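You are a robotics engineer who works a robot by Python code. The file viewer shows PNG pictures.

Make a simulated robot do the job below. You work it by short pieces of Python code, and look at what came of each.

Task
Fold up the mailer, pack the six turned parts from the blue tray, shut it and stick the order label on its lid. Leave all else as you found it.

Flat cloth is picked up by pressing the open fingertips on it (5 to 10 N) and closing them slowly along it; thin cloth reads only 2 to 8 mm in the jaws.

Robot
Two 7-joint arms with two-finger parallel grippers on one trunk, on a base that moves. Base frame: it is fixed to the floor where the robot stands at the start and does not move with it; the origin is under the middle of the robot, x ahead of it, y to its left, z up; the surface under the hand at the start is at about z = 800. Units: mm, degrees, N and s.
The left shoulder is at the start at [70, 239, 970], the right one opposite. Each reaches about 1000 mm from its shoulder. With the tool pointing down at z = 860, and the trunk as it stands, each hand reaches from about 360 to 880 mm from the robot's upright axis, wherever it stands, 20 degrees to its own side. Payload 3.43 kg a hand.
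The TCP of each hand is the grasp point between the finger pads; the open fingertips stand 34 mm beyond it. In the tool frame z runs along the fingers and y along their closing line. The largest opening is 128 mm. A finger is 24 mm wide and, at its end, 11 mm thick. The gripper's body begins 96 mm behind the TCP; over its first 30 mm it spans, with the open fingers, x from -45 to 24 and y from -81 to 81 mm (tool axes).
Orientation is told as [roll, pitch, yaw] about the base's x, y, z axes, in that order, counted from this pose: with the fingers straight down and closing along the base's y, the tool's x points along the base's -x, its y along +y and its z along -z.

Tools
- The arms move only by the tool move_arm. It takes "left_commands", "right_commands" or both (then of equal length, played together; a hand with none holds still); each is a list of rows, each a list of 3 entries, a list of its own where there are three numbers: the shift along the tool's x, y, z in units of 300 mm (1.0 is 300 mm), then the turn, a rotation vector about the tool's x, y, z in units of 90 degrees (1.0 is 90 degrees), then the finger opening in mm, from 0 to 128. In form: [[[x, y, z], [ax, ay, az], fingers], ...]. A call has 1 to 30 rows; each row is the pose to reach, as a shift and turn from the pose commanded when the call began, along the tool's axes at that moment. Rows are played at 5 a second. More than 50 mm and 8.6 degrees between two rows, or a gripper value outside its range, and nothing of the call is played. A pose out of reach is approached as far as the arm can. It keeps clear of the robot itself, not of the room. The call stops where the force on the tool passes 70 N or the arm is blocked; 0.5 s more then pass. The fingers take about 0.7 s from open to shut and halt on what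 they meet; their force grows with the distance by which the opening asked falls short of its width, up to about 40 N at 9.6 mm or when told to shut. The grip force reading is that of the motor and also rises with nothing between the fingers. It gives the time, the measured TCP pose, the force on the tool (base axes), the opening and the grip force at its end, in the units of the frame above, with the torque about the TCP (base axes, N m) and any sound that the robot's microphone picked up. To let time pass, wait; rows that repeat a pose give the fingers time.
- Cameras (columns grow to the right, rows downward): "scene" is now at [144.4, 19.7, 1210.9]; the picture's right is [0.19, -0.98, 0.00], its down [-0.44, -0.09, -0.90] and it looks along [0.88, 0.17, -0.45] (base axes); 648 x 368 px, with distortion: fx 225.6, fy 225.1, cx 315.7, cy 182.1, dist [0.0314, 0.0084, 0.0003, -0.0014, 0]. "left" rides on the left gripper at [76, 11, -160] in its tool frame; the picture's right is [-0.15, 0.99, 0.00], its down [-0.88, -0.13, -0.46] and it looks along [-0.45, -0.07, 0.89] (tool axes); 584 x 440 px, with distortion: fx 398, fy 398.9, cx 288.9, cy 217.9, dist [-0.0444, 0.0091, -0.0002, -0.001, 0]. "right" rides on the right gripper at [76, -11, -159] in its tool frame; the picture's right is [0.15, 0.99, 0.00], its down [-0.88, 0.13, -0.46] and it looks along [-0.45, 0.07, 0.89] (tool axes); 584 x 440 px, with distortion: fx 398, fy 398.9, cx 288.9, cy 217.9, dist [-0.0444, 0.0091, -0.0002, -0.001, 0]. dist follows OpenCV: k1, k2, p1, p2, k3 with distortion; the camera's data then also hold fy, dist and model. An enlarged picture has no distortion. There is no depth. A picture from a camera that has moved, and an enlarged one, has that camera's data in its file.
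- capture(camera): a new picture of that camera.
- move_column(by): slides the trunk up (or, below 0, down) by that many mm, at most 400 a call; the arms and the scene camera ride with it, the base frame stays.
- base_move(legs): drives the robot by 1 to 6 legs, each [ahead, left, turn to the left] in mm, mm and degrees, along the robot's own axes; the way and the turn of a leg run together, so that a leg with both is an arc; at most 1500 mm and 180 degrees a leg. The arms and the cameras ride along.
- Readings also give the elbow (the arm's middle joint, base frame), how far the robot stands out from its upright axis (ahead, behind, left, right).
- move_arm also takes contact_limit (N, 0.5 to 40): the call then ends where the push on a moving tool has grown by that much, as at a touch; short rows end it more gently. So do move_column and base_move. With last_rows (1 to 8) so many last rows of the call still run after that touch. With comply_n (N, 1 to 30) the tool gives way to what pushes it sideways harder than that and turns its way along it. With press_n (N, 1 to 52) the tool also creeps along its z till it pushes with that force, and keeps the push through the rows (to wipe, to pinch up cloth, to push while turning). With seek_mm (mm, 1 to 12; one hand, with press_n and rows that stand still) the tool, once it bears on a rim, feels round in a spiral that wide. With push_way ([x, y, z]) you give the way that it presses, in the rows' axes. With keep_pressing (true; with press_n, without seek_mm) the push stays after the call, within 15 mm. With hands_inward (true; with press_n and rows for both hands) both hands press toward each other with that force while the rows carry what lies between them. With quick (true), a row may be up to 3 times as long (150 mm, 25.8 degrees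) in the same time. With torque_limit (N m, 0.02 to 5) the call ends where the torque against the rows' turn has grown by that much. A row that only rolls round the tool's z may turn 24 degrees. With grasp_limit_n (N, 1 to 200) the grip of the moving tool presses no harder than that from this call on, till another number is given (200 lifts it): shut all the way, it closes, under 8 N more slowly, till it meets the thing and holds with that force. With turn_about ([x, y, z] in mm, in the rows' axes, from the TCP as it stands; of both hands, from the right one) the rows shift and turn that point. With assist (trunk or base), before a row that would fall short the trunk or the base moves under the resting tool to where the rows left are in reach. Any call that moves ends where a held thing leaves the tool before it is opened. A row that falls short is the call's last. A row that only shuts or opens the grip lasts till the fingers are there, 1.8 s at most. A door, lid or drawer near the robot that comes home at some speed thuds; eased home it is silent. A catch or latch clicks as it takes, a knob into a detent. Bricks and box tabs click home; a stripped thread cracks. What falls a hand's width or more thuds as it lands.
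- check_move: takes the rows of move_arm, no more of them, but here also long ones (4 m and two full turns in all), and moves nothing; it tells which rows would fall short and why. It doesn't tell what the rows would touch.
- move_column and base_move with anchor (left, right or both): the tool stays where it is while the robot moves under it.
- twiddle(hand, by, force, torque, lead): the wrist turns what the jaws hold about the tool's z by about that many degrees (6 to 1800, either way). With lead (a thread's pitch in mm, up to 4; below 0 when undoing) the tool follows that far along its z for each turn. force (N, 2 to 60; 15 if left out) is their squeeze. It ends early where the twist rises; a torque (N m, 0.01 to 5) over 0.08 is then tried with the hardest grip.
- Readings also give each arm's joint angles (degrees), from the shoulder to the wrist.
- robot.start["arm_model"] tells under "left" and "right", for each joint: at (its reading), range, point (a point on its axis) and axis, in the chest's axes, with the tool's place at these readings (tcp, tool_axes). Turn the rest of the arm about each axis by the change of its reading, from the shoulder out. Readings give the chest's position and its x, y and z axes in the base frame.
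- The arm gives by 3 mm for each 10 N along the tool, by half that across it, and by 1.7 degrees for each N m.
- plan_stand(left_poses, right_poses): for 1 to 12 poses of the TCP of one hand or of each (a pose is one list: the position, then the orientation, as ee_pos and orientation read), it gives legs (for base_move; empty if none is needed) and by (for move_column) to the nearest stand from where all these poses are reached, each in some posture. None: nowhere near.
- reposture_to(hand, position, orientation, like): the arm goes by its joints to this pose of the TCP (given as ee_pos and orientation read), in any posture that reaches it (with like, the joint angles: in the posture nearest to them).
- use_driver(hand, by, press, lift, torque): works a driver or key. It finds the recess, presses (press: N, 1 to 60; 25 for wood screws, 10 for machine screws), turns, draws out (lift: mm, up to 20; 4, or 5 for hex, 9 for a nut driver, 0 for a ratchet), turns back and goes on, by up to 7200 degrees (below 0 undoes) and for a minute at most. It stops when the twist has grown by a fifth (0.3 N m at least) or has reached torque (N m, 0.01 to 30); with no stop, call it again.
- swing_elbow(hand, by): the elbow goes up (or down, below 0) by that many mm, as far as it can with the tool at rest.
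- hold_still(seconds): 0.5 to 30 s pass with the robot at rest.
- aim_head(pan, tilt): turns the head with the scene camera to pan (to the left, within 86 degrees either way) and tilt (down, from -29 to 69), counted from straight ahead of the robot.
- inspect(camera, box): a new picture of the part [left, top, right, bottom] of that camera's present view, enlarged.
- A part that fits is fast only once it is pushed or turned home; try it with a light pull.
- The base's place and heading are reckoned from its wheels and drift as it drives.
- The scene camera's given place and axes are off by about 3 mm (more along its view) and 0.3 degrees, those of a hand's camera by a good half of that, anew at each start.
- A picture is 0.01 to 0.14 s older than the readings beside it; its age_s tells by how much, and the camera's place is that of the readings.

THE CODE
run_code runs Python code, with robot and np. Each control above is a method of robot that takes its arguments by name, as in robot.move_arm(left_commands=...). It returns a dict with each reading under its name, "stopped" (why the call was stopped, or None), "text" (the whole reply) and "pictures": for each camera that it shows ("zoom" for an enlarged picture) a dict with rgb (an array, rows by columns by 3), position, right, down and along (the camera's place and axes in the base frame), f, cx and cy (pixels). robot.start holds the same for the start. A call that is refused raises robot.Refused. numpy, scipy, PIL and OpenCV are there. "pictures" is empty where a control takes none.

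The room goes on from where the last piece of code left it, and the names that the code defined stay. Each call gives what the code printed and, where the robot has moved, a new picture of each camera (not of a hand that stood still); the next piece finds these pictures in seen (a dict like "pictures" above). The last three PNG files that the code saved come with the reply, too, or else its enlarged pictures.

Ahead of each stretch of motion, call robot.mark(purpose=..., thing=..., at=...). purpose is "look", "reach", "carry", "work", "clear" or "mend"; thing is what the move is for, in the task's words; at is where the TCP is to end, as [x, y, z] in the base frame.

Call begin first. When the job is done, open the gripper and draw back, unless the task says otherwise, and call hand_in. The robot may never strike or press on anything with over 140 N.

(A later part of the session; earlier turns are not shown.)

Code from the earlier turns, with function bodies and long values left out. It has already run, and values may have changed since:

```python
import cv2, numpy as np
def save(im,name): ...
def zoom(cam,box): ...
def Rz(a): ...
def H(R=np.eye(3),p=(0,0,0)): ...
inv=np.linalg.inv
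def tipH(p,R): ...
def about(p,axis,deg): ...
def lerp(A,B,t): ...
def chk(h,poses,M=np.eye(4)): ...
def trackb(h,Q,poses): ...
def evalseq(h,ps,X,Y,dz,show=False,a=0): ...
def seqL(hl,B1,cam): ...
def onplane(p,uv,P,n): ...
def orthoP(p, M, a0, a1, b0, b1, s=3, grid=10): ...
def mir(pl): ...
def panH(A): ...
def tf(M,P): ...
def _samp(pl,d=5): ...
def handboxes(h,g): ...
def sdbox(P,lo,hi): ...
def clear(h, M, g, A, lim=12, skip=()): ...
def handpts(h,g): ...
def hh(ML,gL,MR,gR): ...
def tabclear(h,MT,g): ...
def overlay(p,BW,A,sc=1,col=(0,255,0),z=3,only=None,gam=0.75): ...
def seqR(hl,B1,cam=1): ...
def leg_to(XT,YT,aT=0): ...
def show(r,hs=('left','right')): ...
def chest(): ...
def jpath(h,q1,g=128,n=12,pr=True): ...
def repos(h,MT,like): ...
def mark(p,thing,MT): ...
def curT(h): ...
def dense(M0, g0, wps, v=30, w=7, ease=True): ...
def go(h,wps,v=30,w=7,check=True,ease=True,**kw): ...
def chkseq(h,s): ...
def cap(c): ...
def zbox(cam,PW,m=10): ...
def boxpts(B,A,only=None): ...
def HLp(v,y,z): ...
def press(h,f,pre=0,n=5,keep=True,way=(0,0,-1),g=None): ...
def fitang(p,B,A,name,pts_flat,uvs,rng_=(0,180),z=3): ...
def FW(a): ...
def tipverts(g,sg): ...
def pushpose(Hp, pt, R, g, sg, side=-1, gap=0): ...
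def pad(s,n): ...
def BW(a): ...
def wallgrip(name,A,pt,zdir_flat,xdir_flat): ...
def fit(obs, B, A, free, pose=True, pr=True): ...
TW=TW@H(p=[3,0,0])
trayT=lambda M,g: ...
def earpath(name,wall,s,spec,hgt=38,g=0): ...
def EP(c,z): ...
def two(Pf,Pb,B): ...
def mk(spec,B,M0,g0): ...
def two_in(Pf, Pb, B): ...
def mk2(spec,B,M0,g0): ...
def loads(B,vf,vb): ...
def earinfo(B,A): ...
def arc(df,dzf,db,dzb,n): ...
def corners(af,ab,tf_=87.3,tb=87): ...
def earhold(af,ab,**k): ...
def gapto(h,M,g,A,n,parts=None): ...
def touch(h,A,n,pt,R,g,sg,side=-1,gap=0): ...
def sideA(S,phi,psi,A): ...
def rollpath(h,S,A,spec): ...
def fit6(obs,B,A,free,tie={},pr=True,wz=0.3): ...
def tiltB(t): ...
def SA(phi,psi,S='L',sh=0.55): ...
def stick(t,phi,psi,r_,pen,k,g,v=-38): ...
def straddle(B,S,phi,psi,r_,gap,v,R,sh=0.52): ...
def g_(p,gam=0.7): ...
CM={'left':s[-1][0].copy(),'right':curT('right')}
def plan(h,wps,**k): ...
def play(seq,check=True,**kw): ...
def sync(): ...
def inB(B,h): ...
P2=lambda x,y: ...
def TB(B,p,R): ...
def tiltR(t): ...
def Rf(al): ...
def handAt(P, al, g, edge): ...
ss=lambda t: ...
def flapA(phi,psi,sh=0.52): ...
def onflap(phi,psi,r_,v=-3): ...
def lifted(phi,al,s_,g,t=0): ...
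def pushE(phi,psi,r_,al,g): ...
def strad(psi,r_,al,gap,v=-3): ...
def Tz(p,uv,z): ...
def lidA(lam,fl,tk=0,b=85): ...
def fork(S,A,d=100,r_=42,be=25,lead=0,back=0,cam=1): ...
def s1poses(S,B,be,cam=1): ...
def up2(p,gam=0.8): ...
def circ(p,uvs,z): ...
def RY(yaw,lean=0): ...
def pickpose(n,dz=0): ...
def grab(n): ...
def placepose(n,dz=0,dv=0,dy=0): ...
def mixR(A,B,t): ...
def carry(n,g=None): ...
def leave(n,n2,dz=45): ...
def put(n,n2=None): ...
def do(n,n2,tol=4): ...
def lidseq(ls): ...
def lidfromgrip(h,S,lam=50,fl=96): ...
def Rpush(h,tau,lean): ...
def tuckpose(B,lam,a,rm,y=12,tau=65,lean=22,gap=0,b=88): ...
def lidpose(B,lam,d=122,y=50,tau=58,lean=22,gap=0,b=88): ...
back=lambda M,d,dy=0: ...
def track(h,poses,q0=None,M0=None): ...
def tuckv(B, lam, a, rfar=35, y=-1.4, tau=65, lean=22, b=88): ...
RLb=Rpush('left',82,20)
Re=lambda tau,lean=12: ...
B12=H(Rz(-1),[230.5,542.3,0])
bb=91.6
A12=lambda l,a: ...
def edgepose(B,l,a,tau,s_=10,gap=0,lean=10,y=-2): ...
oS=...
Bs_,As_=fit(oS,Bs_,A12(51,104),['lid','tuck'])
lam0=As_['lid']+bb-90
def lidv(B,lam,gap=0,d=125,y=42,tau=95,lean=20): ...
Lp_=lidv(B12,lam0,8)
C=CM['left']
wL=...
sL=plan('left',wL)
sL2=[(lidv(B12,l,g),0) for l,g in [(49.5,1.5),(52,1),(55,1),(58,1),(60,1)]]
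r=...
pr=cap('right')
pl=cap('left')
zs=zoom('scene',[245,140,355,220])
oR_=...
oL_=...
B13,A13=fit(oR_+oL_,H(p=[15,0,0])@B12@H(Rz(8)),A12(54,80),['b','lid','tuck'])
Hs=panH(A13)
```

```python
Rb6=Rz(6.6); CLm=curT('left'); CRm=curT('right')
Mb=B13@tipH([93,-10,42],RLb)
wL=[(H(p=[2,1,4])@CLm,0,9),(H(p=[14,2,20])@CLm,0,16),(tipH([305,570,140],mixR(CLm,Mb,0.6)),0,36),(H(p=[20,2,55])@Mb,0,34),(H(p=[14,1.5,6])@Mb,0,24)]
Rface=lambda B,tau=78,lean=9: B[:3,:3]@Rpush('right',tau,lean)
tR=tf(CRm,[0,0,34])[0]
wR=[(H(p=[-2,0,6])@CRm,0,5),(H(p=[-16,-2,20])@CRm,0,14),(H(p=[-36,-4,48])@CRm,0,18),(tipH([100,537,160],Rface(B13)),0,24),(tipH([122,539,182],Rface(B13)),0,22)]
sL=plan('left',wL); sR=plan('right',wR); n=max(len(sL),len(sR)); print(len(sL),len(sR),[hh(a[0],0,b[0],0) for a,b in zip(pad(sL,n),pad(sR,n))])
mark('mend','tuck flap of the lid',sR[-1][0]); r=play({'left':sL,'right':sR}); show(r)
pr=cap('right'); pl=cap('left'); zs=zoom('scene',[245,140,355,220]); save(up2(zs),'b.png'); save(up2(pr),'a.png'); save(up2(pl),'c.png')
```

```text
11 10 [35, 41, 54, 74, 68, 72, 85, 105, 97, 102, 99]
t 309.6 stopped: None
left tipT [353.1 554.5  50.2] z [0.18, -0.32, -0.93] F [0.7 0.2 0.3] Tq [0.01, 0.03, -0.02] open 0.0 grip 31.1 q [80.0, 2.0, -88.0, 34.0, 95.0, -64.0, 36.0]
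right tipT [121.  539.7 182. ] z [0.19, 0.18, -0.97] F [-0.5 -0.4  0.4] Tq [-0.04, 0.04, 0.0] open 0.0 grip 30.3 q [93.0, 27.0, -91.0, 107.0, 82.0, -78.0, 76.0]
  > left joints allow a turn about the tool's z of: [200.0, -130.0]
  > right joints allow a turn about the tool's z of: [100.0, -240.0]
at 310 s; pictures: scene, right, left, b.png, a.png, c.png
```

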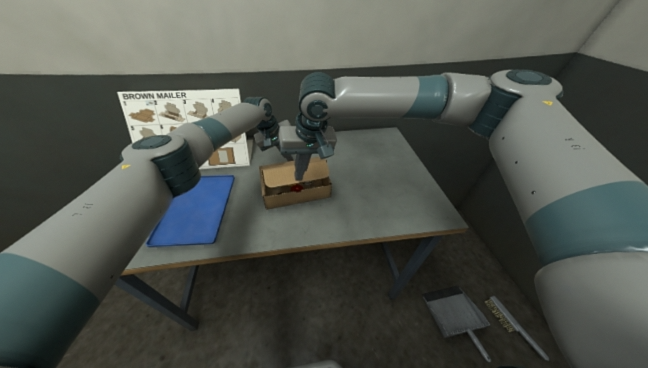

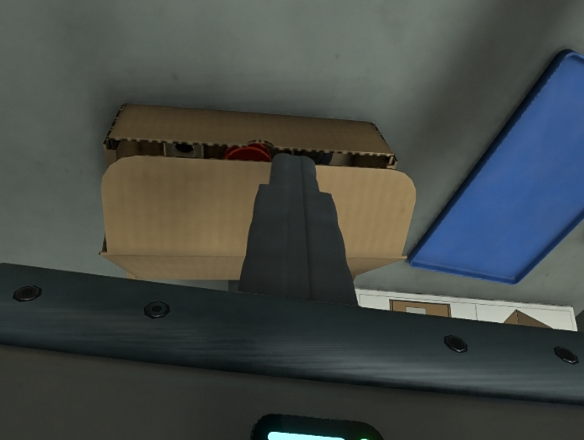

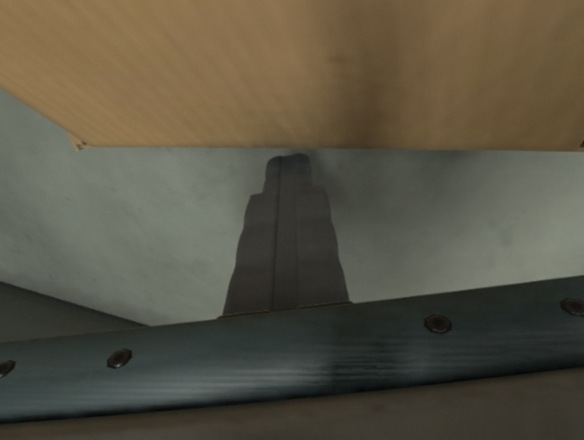

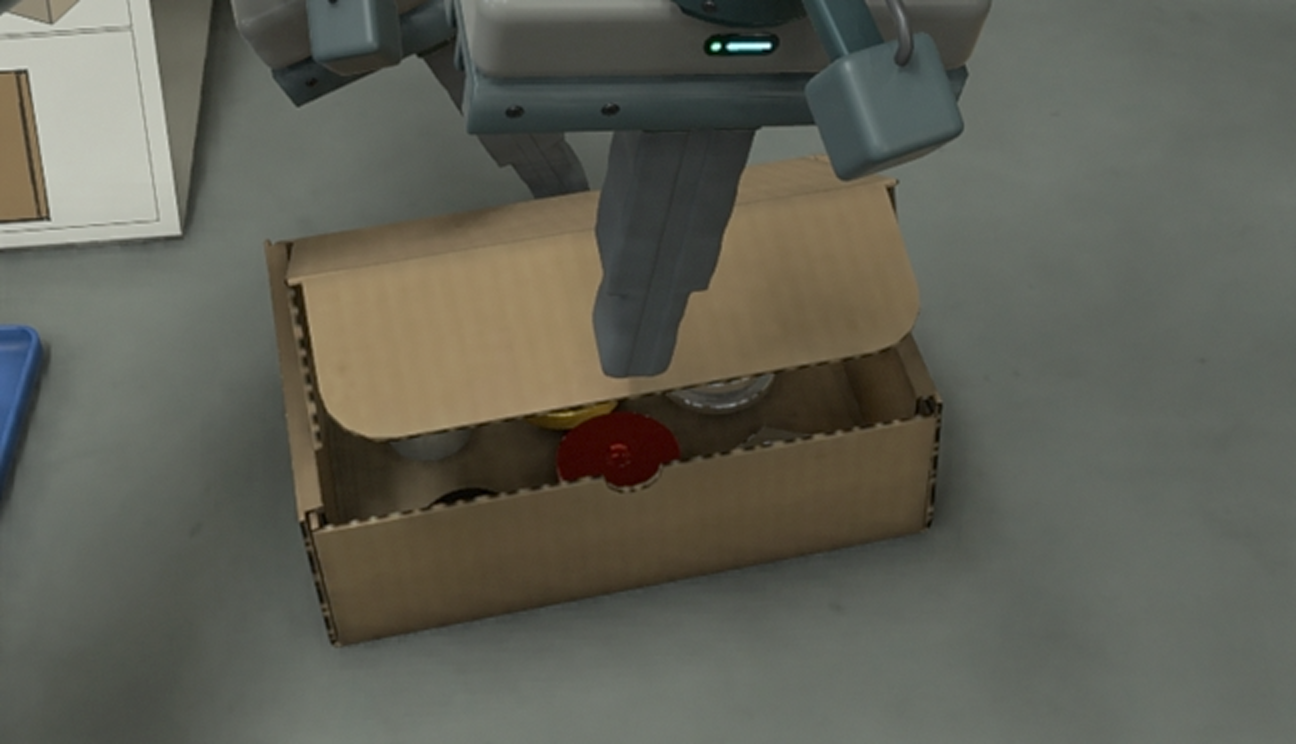

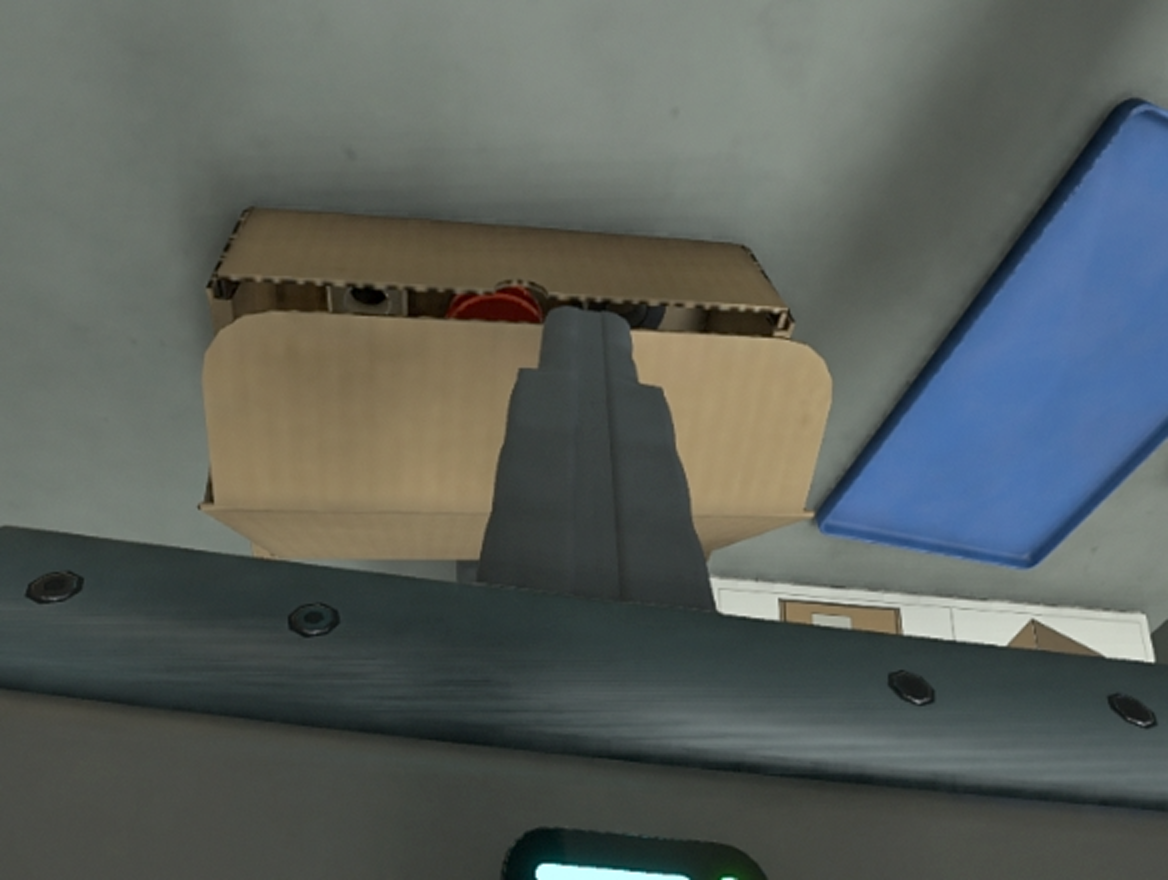

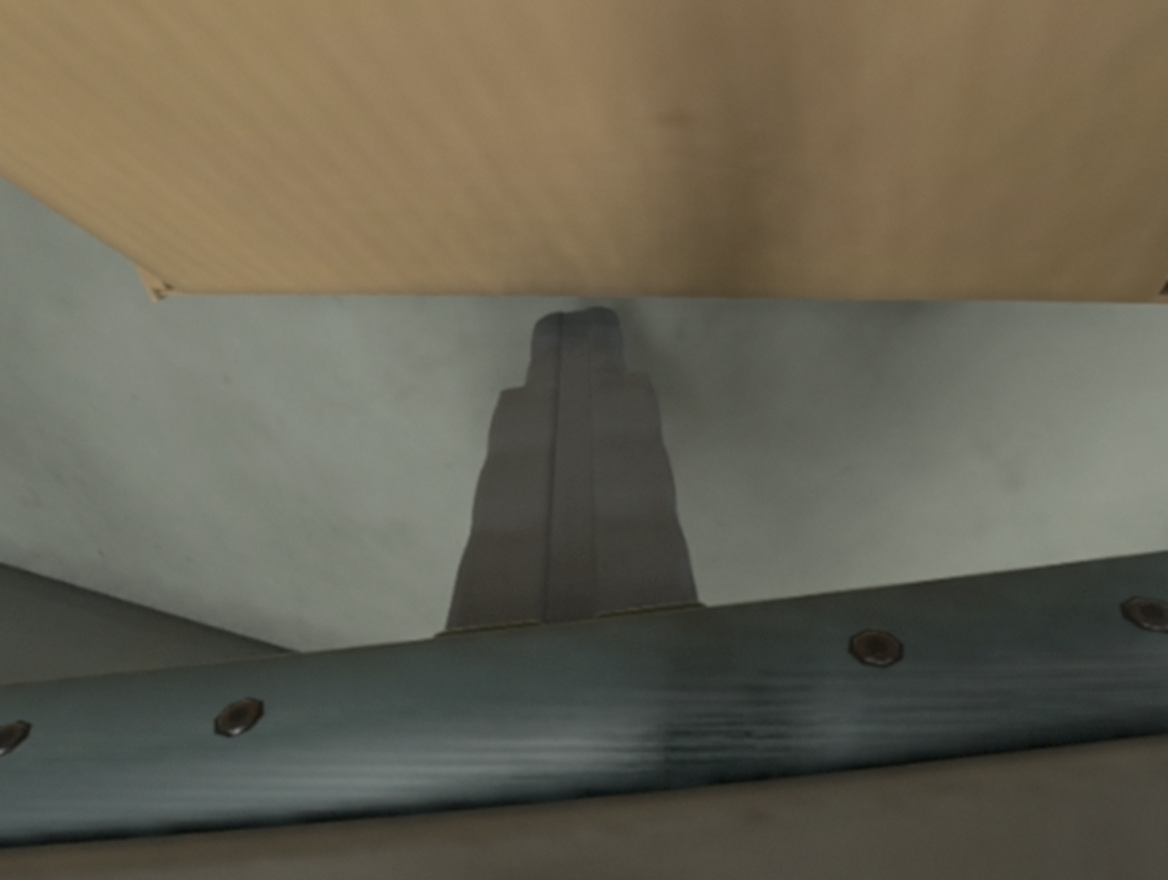

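```python
oR_=[(pr,'oR',(-77.5,-117,0),P2(245,209)),(pr,'oL',(-77.5,117,0),P2(750,247)),(pr,'f',(-148,-114.5,1.5),P2(215,276)),(pr,'f',(-148,114.5,1.5),P2(789,311)),(pr,'tuck',(365,-82,0),P2(270,311)),(pr,'tuck',(365,82,0),P2(782,339)),
 (pr,'lid',(298,-106.5,0),P2(197,506)),(pr,'lid',(298,106.5,0),P2(815,515)),(pr,'b',(149,-114.5,0),P2(252,556)),(pr,'tuck',(345,-102,0),P2(202,368)),(pr,'tuck',(345,102,0),P2(832,388))]
oL_=[(pl,'b',(149,-114.5,0),P2(154,301)),(pl,'lid',(149,106.5,0),P2(1160,302))]
B14,A14=fit(oR_+oL_,B13,A12(54,60),['f','b','lid','tuck']); Hs=panH(A14)
print('lam',A14['lid']+A14['b']-90,'hinge',tf(Hs['lid'],[149,0,1.5]).round(1),'ridge',tf(Hs['lid'],[298,0,1.5]).round(1),'tip',tf(Hs['tuck'],[365,0,1.5]).round(1),'front wall top',tf(Hs['f'],[-148,0,3]).round(1))
oS=[(zs,'lid',(298,106.5,0),P2(286,280)),(zs,'lid',(298,-106.5,0),P2(899,181)),(zs,'tuck',(365,82,0),P2(380,440)),(zs,'tuck',(365,-82,0),P2(875,351)),(zs,'f',(-148,114.5,1.5),P2(312,530)),(zs,'f',(-148,-114.5,1.5),P2(935,415)),
 (zs,'f',(-76.5,114.5,-0.5),P2(341,645)),(zs,'f',(-76.5,-114.5,-0.5),P2(924,529)),(zs,'b',(149,114.5,0),P2(267,241))]
Bs_,As_=fit(oS,H(p=[8,3,0])@B14,A14,['f','b','lid','tuck']); print('lam',As_['lid']+As_['b']-90)
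save(overlay(pr,TW@B14,A14,2,z=0,only=['f','oR','sR','lid','dR','tuck']),'a.png')
```

```text
B [247.4 551.1] 6.8 {'f': 84.6, 'b': 92.1, 'lid': 53.2, 'tuck': 53.2} res [-0.6 -0.7 -2.8 -0.3  0.5 -0.4 -1.3  0.  -0.8 -3.1  2.5 -2.2  0.7  1.9 -1.2  1.1  4.4  2.  -0.3 -0.5 -1.2  3.   8.  -4.4 -3.2 -0.5]
lam 55.24796989274796 hinge [[73.9  0.  74. ]] ridge [[-48.5   0.  158.9]] tip [[-112.1    0.   137.7]] front wall top [[-81.8   0.   72.8]]
B [252.8 553.9] 6.7 {'f': 85.0, 'b': 91.7, 'lid': 53.5, 'tuck': 49.0} res [ 0.8  0.7 -5.4  0.4  4.6 -1.1 -1.5 -0.1  1.6  0.4 -3.8  0.7  1.6 -0.1 -3.9  1.7  5.7  1.8]
lam 55.25182789585435
at 310 s; pictures: a.png
```

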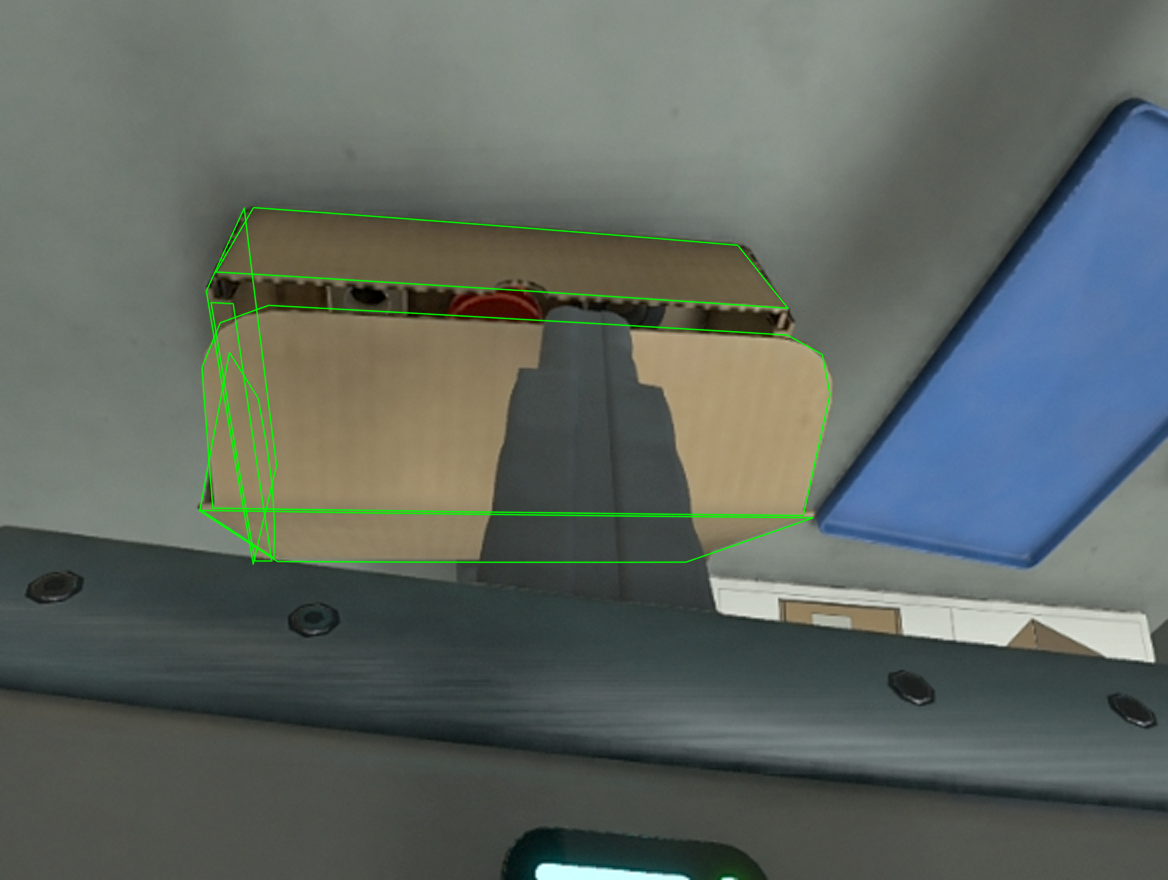

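```python
bb=92; A15=lambda l,a: dict(lidA(l,89,a,b=bb),f=85)
for v in np.arange(110,80,-0.5):
    Mb=B14@tipH([v,-10,42],RLb)
    if clear('left',inv(B14)@Mb,0,A15(55,51),lim=0.3): break
print(v)
def facev(l,a,r_=44,gap=0,tau=78,y=-8):
    R=Rface(B14,tau); Hp=B14@panH(A15(l,a))['tuck']; V=tipverts(0,0)[0]@R.T
    return H(R,tf(Hp,[298+r_,y,-1-gap])[0]-V)
SP=[(55.2,51,14),(55.2,51,4),(55.2,52,0),(55.8,59,0),(56.5,68,0),(57.2,77,0),(58,86,0),(58.7,94,0),(59.3,101,0),(59.8,107,0),(60,110,0)]
sR=[(facev(l,a,gap=g),0) for l,a,g in SP]; sR=[(lerp(CM['right'],H(p=[0,0,6])@sR[0][0],0.6),0)]+sR
sL=[(B14@tipH([v+7,-10,44],RLb),0),(B14@tipH([v+2,-10,42],RLb),0),(Mb,0)]
for (M,g),sp in zip(sR,[SP[0]]+SP): print(tf(inv(B14)@M,[0,0,34])[0].round(),hh(Mb,0,M,0),clear('right',inv(B14)@M,0,A15(*sp[:2]),lim=10))
for l in (64,67,69,71): M=facev(l,109); print(l,tf(panH(A15(l,109))['tuck'],[365,0,0]).round(1),hh(Mb,0,M,0),clear('right',inv(B14)@M,0,A15(l,109),lim=10))
```

```text
93.0
[-114.    3.  174.] 77 []
[-106.    3.  162.] 73 []
[-104.    3.  152.] 66 [('tuck', 'tip-', 5.1)]
[-102.    3.  148.] 62 [('tuck', 'tip-', 1.2)]
[-102.    3.  141.] 57 [('tuck', 'tip-', 1.3)]
[-99.   3. 133.] 51 [('tuck', 'tip-', 1.3)]
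[-96.   3. 125.] 44 [('tuck', 'tip-', 1.3)]
[-92.   3. 118.] 37 [('tuck', 'tip-', 1.2)]
[-87.   3. 113.] 31 [('tuck', 'tip-', 1.1)]
[-83.   3. 109.] 26 [('tuck', 'tip-', 1.0)]
[-79.   3. 106.] 22 [('tuck', 'tip-', 1.0)]
[-76.   3. 105.] 20 [('tuck', 'tip-', 0.9)]
64 [[-69.6   0.   73. ]] 24 [('tuck', 'tip-', 0.9)]
67 [[-69.4   0.   65.4]] 25 [('tuck', 'tip+', 0.8)]
69 [[-69.    0.   60.4]] 26 [('f', 'tip-', 6.2), ('tuck', 'tip+', 0.7)]
71 [[-68.4   0.   55.5]] 27 [('f', 'tip-', 1.4), ('lid', 'tip+', 9.0), ('tuck', 'tip+', 0.6)]
at 310 s; pictures: none, as the robot has not moved
```

```python
mark('work','tuck flap of the lid',sR[-1][0]); r=play({'left':sL,'right':sR}); show(r)
pr=cap('right'); zs=zoom('scene',[245,140,355,220]); save(up2(zs),'b.png'); save(overlay(pr,TW@B14,A15(60,110),2,z=0,only=['f','oR','sR','lid','dR','tuck']),'a.png')
```

```text
t 312.4 stopped: None
left tipT [338.9 552.6  46.8] z [0.18, -0.32, -0.93] F [3.  0.4 1.9] Tq [-0.02, -0.01, 0.02] open 0.0 grip 31.3 q [80.0, 5.0, -90.0, 41.0, 94.0, -62.0, 41.0]
right tipT [168.7 546.2 105.1] z [0.19, 0.18, -0.97] F [-4.5  0.2 -0.5] Tq [0.02, 0.12, 0.06] open 0.0 grip 30.4 q [87.0, 24.0, -94.0, 96.0, 78.0, -72.0, 69.0]
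  > left joints allow a turn about the tool's z of: [210.0, -130.0]
  > right joints allow a turn about the tool's z of: [110.0, -240.0]
at 312 s; pictures: scene, right, left, b.png, a.png
```

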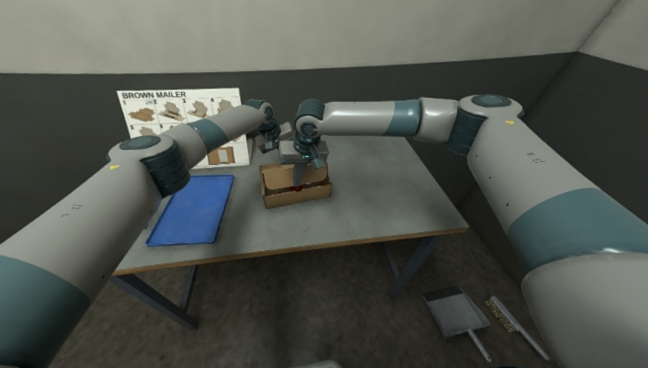

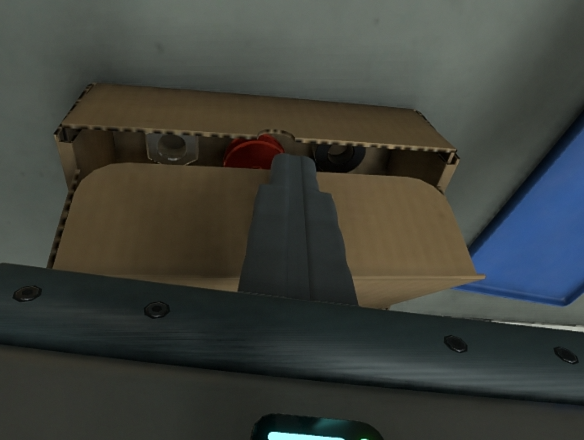

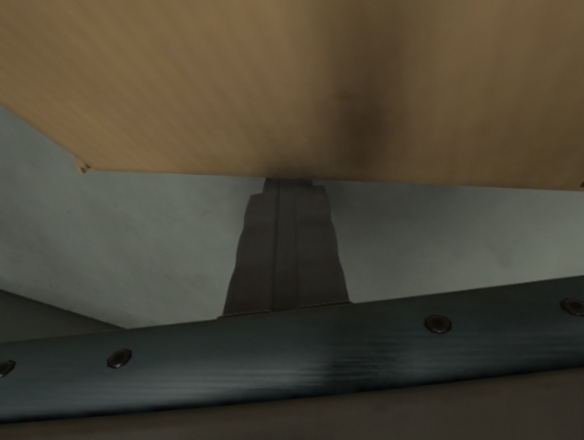

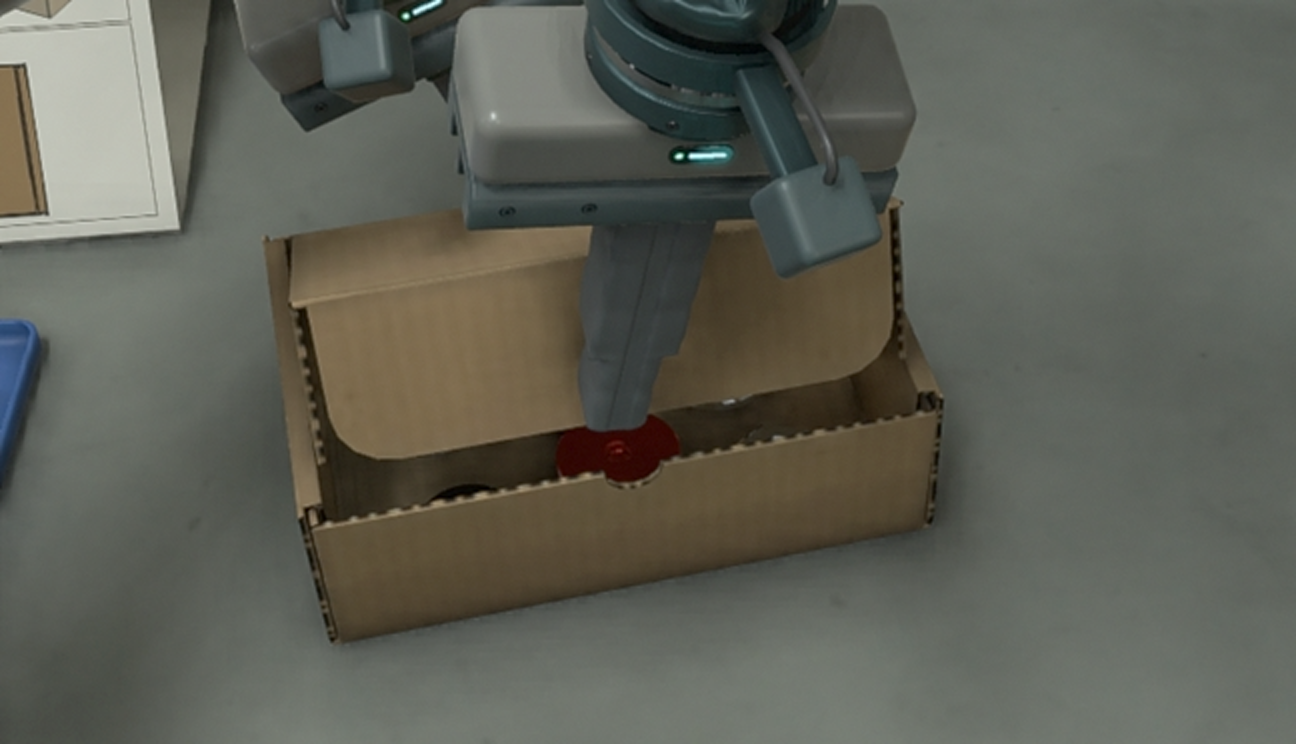

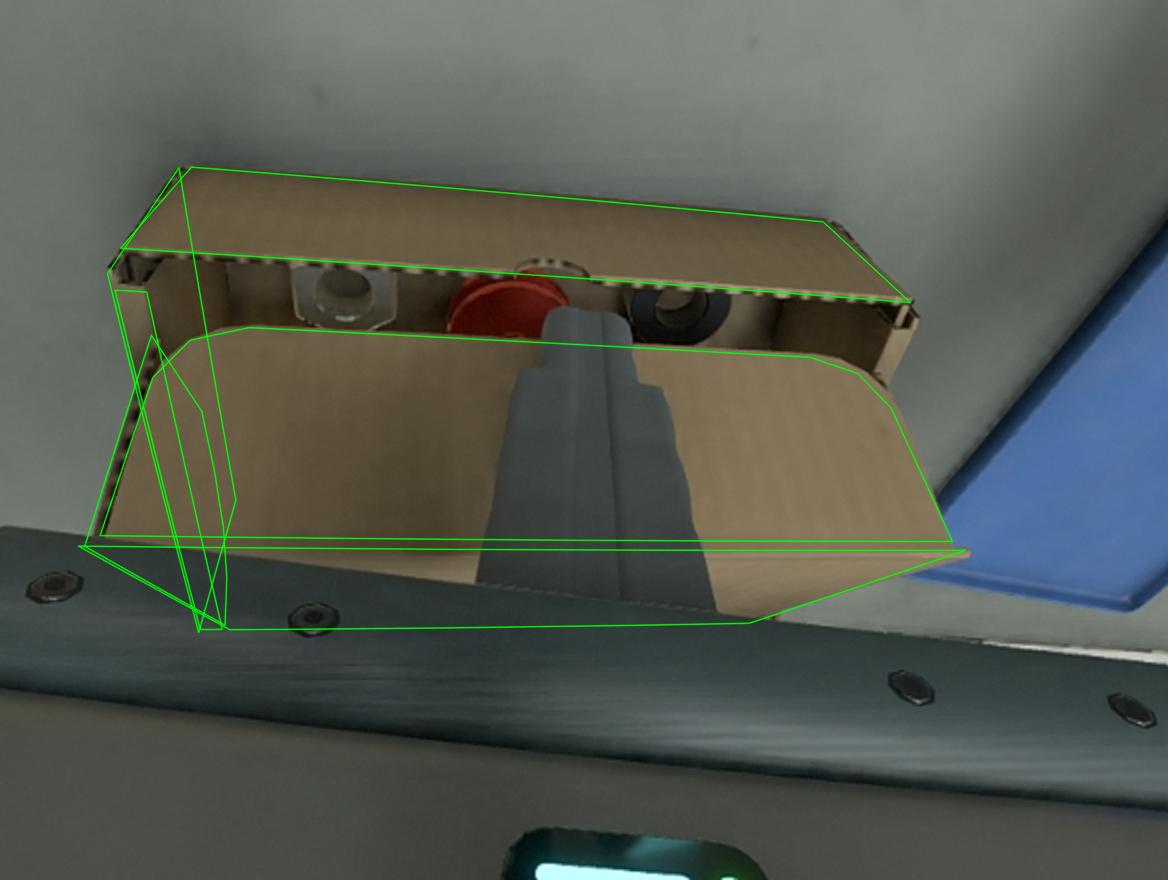

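```python
sR=[(facev(l,a),0) for l,a in [(61.5,110),(64,109.5),(66.5,109),(68.5,108),(70,107),(70.5,106)]]
mark('work','tuck flap of the lid',sR[-1][0]); r=play({'right':sR}); show(r)
pr=cap('right'); zs=zoom('scene',[245,140,355,220]); save(up2(zs),'b.png'); save(overlay(pr,TW@B14,A15(70,105),2,z=0,only=['f','oR','sR','lid','dR','tuck']),'a.png')
```

```text
t 314.0 stopped: None
left tipT [338.9 552.6  46.7] z [0.18, -0.32, -0.93] F [3.4 0.1 1.9] Tq [-0.0, 0.01, -0.04] open 0.0 grip 31.7 q [80.0, 5.0, -90.0, 41.0, 94.0, -62.0, 42.0]
right tipT [163.9 545.5  79.2] z [0.19, 0.18, -0.97] F [-3.   0.1  0.6] Tq [-0.01, -0.01, 0.02] open 0.0 grip 30.6 q [85.0, 24.0, -95.0, 97.0, 76.0, -70.0, 70.0]
  > right joints allow a turn about the tool's z of: [110.0, -240.0]
at 314 s; pictures: scene, right, b.png, a.png
```

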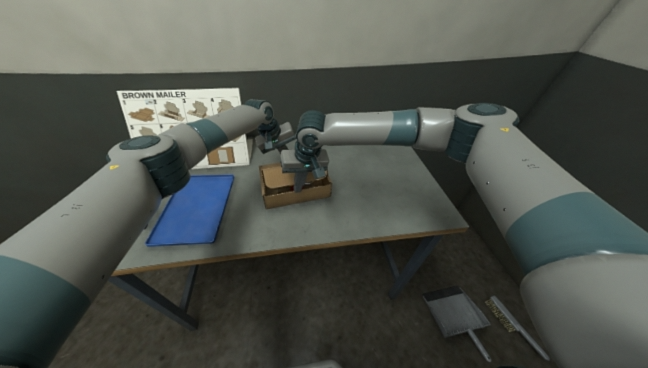

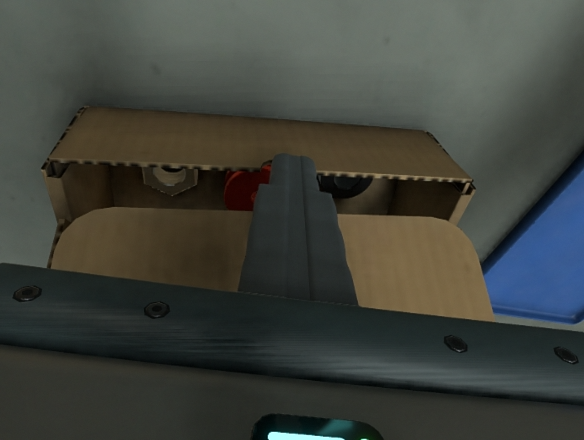

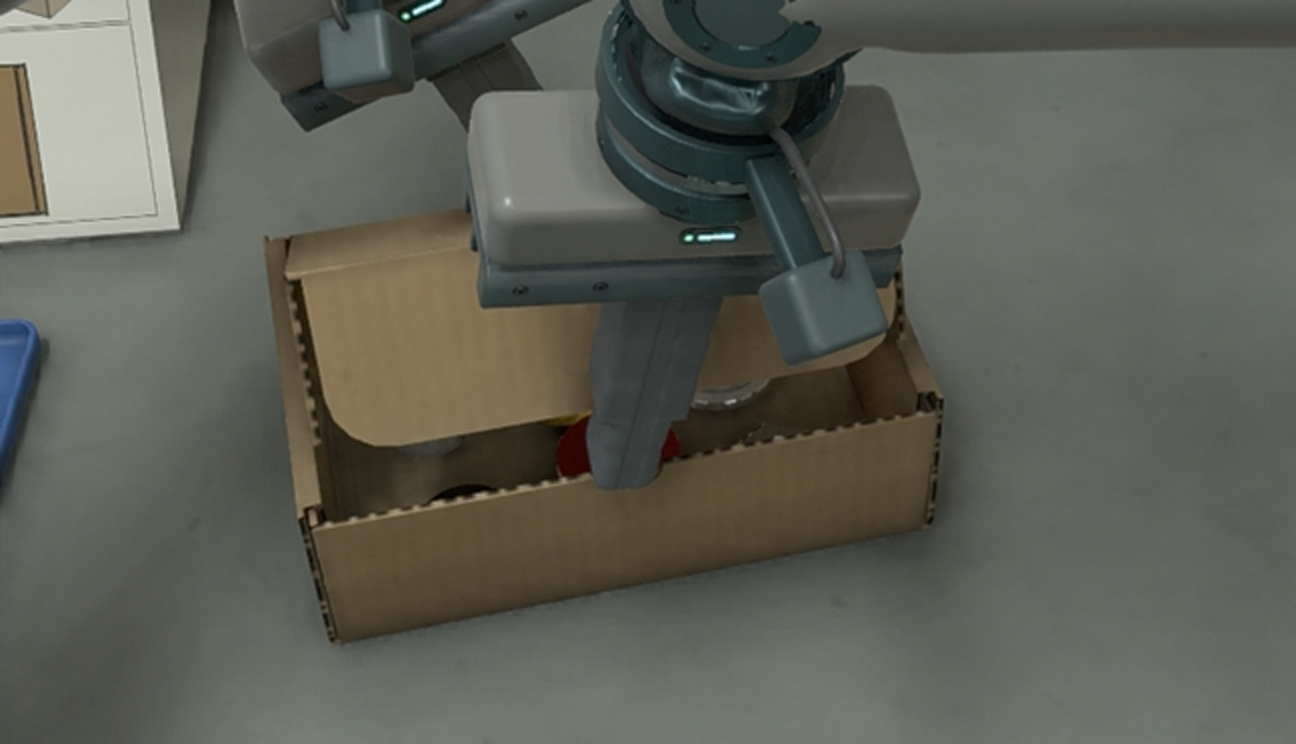

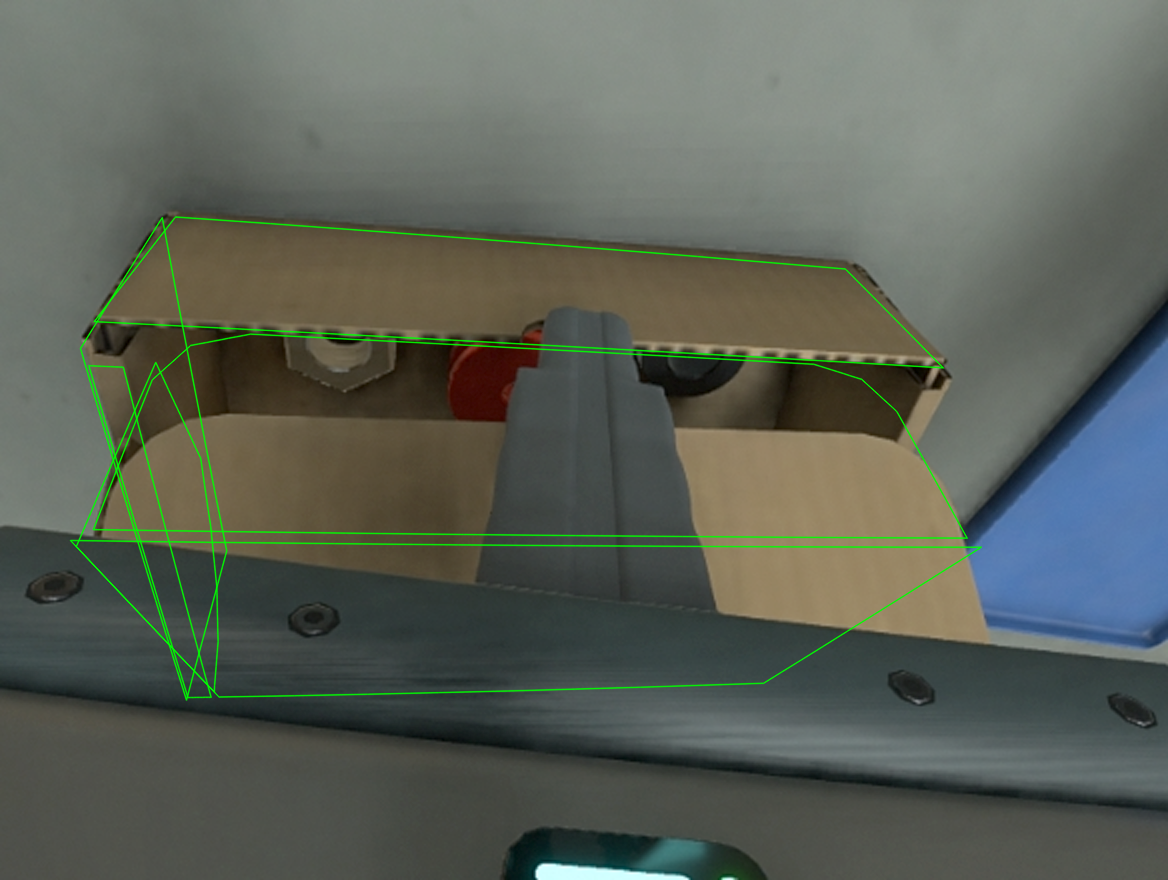

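```python
oS=[(zs,'lid',(298,106.5,0),P2(285,277)),(zs,'tuck',(365,82,0),P2(385,446)),(zs,'tuck',(365,-82,0),P2(852,363)),(zs,'f',(-148,114.5,1.5),P2(312,526)),(zs,'f',(-148,-114.5,1.5),P2(935,411)),
 (zs,'f',(-76.5,114.5,-0.5),P2(341,641)),(zs,'f',(-76.5,-114.5,-0.5),P2(924,525)),(zs,'b',(149,114.5,0),P2(266,238))]
Bs2,As2=fit(oS,Bs_,dict(As_,tuck=102),['lid','tuck']); print('lam',As2['lid']+As2['b']-90)
oR_=[(pr,'oR',(-77.5,-117,0),P2(166,214)),(pr,'oL',(-77.5,117,0),P2(860,263)),(pr,'f',(-148,-114.5,1.5),P2(97,323)),(pr,'f',(-148,114.5,1.5),P2(944,364)),(pr,'tuck',(365,-82,0),P2(225,414)),(pr,'tuck',(365,82,0),P2(865,434))]
B16,A16=fit(oR_,B14,dict(A15(55,102)),['f','tuck']); Hs=panH(A16)
print('tip',tf(Hs['tuck'],[365,0,0]).round(1),'wall',tf(Hs['f'],[-148,0,3]).round(1),'edge in tool',tf(inv(curT('right'))@B16@Hs['tuck'],[365,0,0]).round(1))
Vf=tf(CM['right'],[-12,0,34])[0]; Rup=about(Vf,B14[:3,1],10)@CM['right']; print((inv(B14)@Rup)[:3,2].round(2),tf(inv(B14)@Rup,[[-12,0,34],[12,0,34]]).round(1))
def lidv(B,lam,gap=0,d=125,y=28,tau=108,lean=18):
    R=B[:3,:3]@Rpush('left',tau,lean); Hp=B@panH(A15(lam,100))['lid']; V=tipverts(0,0)@R.T; n=-Hp[:3,2]
    M=H(R,tf(Hp,[149+d,y,0])[0]-V[3]); return H(p=n*(gap+(V[3]-V[1])@n*((V[3]-V[1])@n>0)))@M
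for tau,y in [(108,28),(112,22),(104,40)]:
    print(tau,y,[hh(lidv(B14,l,tau=tau,y=y),0,Rup,0) for l in (55,60,65,70,74)])
```

```text
B [252.2 554.4] 7.2 {'lid': 52.8, 'tuck': 96.3} res [-0.2 -2.8  4.4  1.7 -3.6  0.9  1.2  0.9 -3.6 -0.8  1.3  0.8 -3.8  0.5  4.   1.6]
lam 54.518355754369935
B [244.4 552.1] 7.2 {'f': 85.8, 'tuck': 104.0} res [-1.4 -1.4 -0.1 -0.4  0.1  0.1  1.5  0.5 -2.1  1.9  2.7  1.7]
tip [[-73.5   0.   97.4]] wall [[-80.2   0.   72.9]] edge in tool [[-11.   -0.6  17.4]]
[ 0.   0.1 -1. ] [[-71.2   2.4  81.7]
 [-95.2   3.1  80.9]]
108 28 [33, 30, 29, 28, 25]
112 22 [37, 35, 33, 29, 27]
104 40 [30, 26, 23, 19, 16]
at 314 s; pictures: none, as the robot has not moved
```

```python
LP=dict(tau=109,y=25)
Lp_=lidv(B14,54.8,7,**LP); C=CM['left']
wL=[(H(p=[8,1,12])@C,0,12),(H(p=[10,6,62])@C,0,32),(tipH([305,568,142],mixR(C,Lp_,0.6)),0,34),(H(p=[14,1,14])@Lp_,0,32),(Lp_,0,16)]
sL=[(C,0)]*3+plan('left',wL,w=8); sR=[(lerp(CM['right'],Rup,t),0) for t in (0.4,0.8,1)]
print(min(hh(M,0,Rup,0) for M,g in sL),[clear('left',inv(B14)@M,0,A15(55,104),lim=6) for M,g in sL[4:]])
mark('mend','lid of the mailer',Lp_); r=play({'left':sL,'right':sR}); show(r)
pr=cap('right'); pl=cap('left'); zs=zoom('scene',[245,140,355,220]); save(up2(zs),'b.png'); save(overlay(pr,TW@B16,dict(A16,tuck=106),2,z=0,only=['f','oR','sR','lid','dR','tuck']),'a.png'); save(overlay(pl,TW@B14,dict(A16,tuck=106),2,z=0,only=['f','oL','sL','lid','dL','tuck']),'c.png')
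```

```text
4 [[], [], [], [], [], [], [], []]
t 317.1 stopped: None
left tipT [231.9 565.4 155.4] z [-0.29, -0.33, -0.9] F [-0.4  0.1  1. ] Tq [0.0, -0.01, -0.01] open 0.0 grip 31.2 q [86.0, 5.0, -82.0, 39.0, 107.0, -94.0, 39.0]
right tipT [162.8 546.6  80.7] z [0.02, 0.16, -0.99] F [-2.1 -0.2 -0.1] Tq [0.01, 0.04, 0.02] open 0.0 grip 30.1 q [85.0, 21.0, -94.0, 87.0, 88.0, -75.0, 61.0]
  > left joints allow a turn about the tool's z of: [210.0, -140.0]
  > right joints allow a turn about the tool's z of: [110.0, -230.0]
at 317 s; pictures: scene, right, left, b.png, a.png, c.png
```

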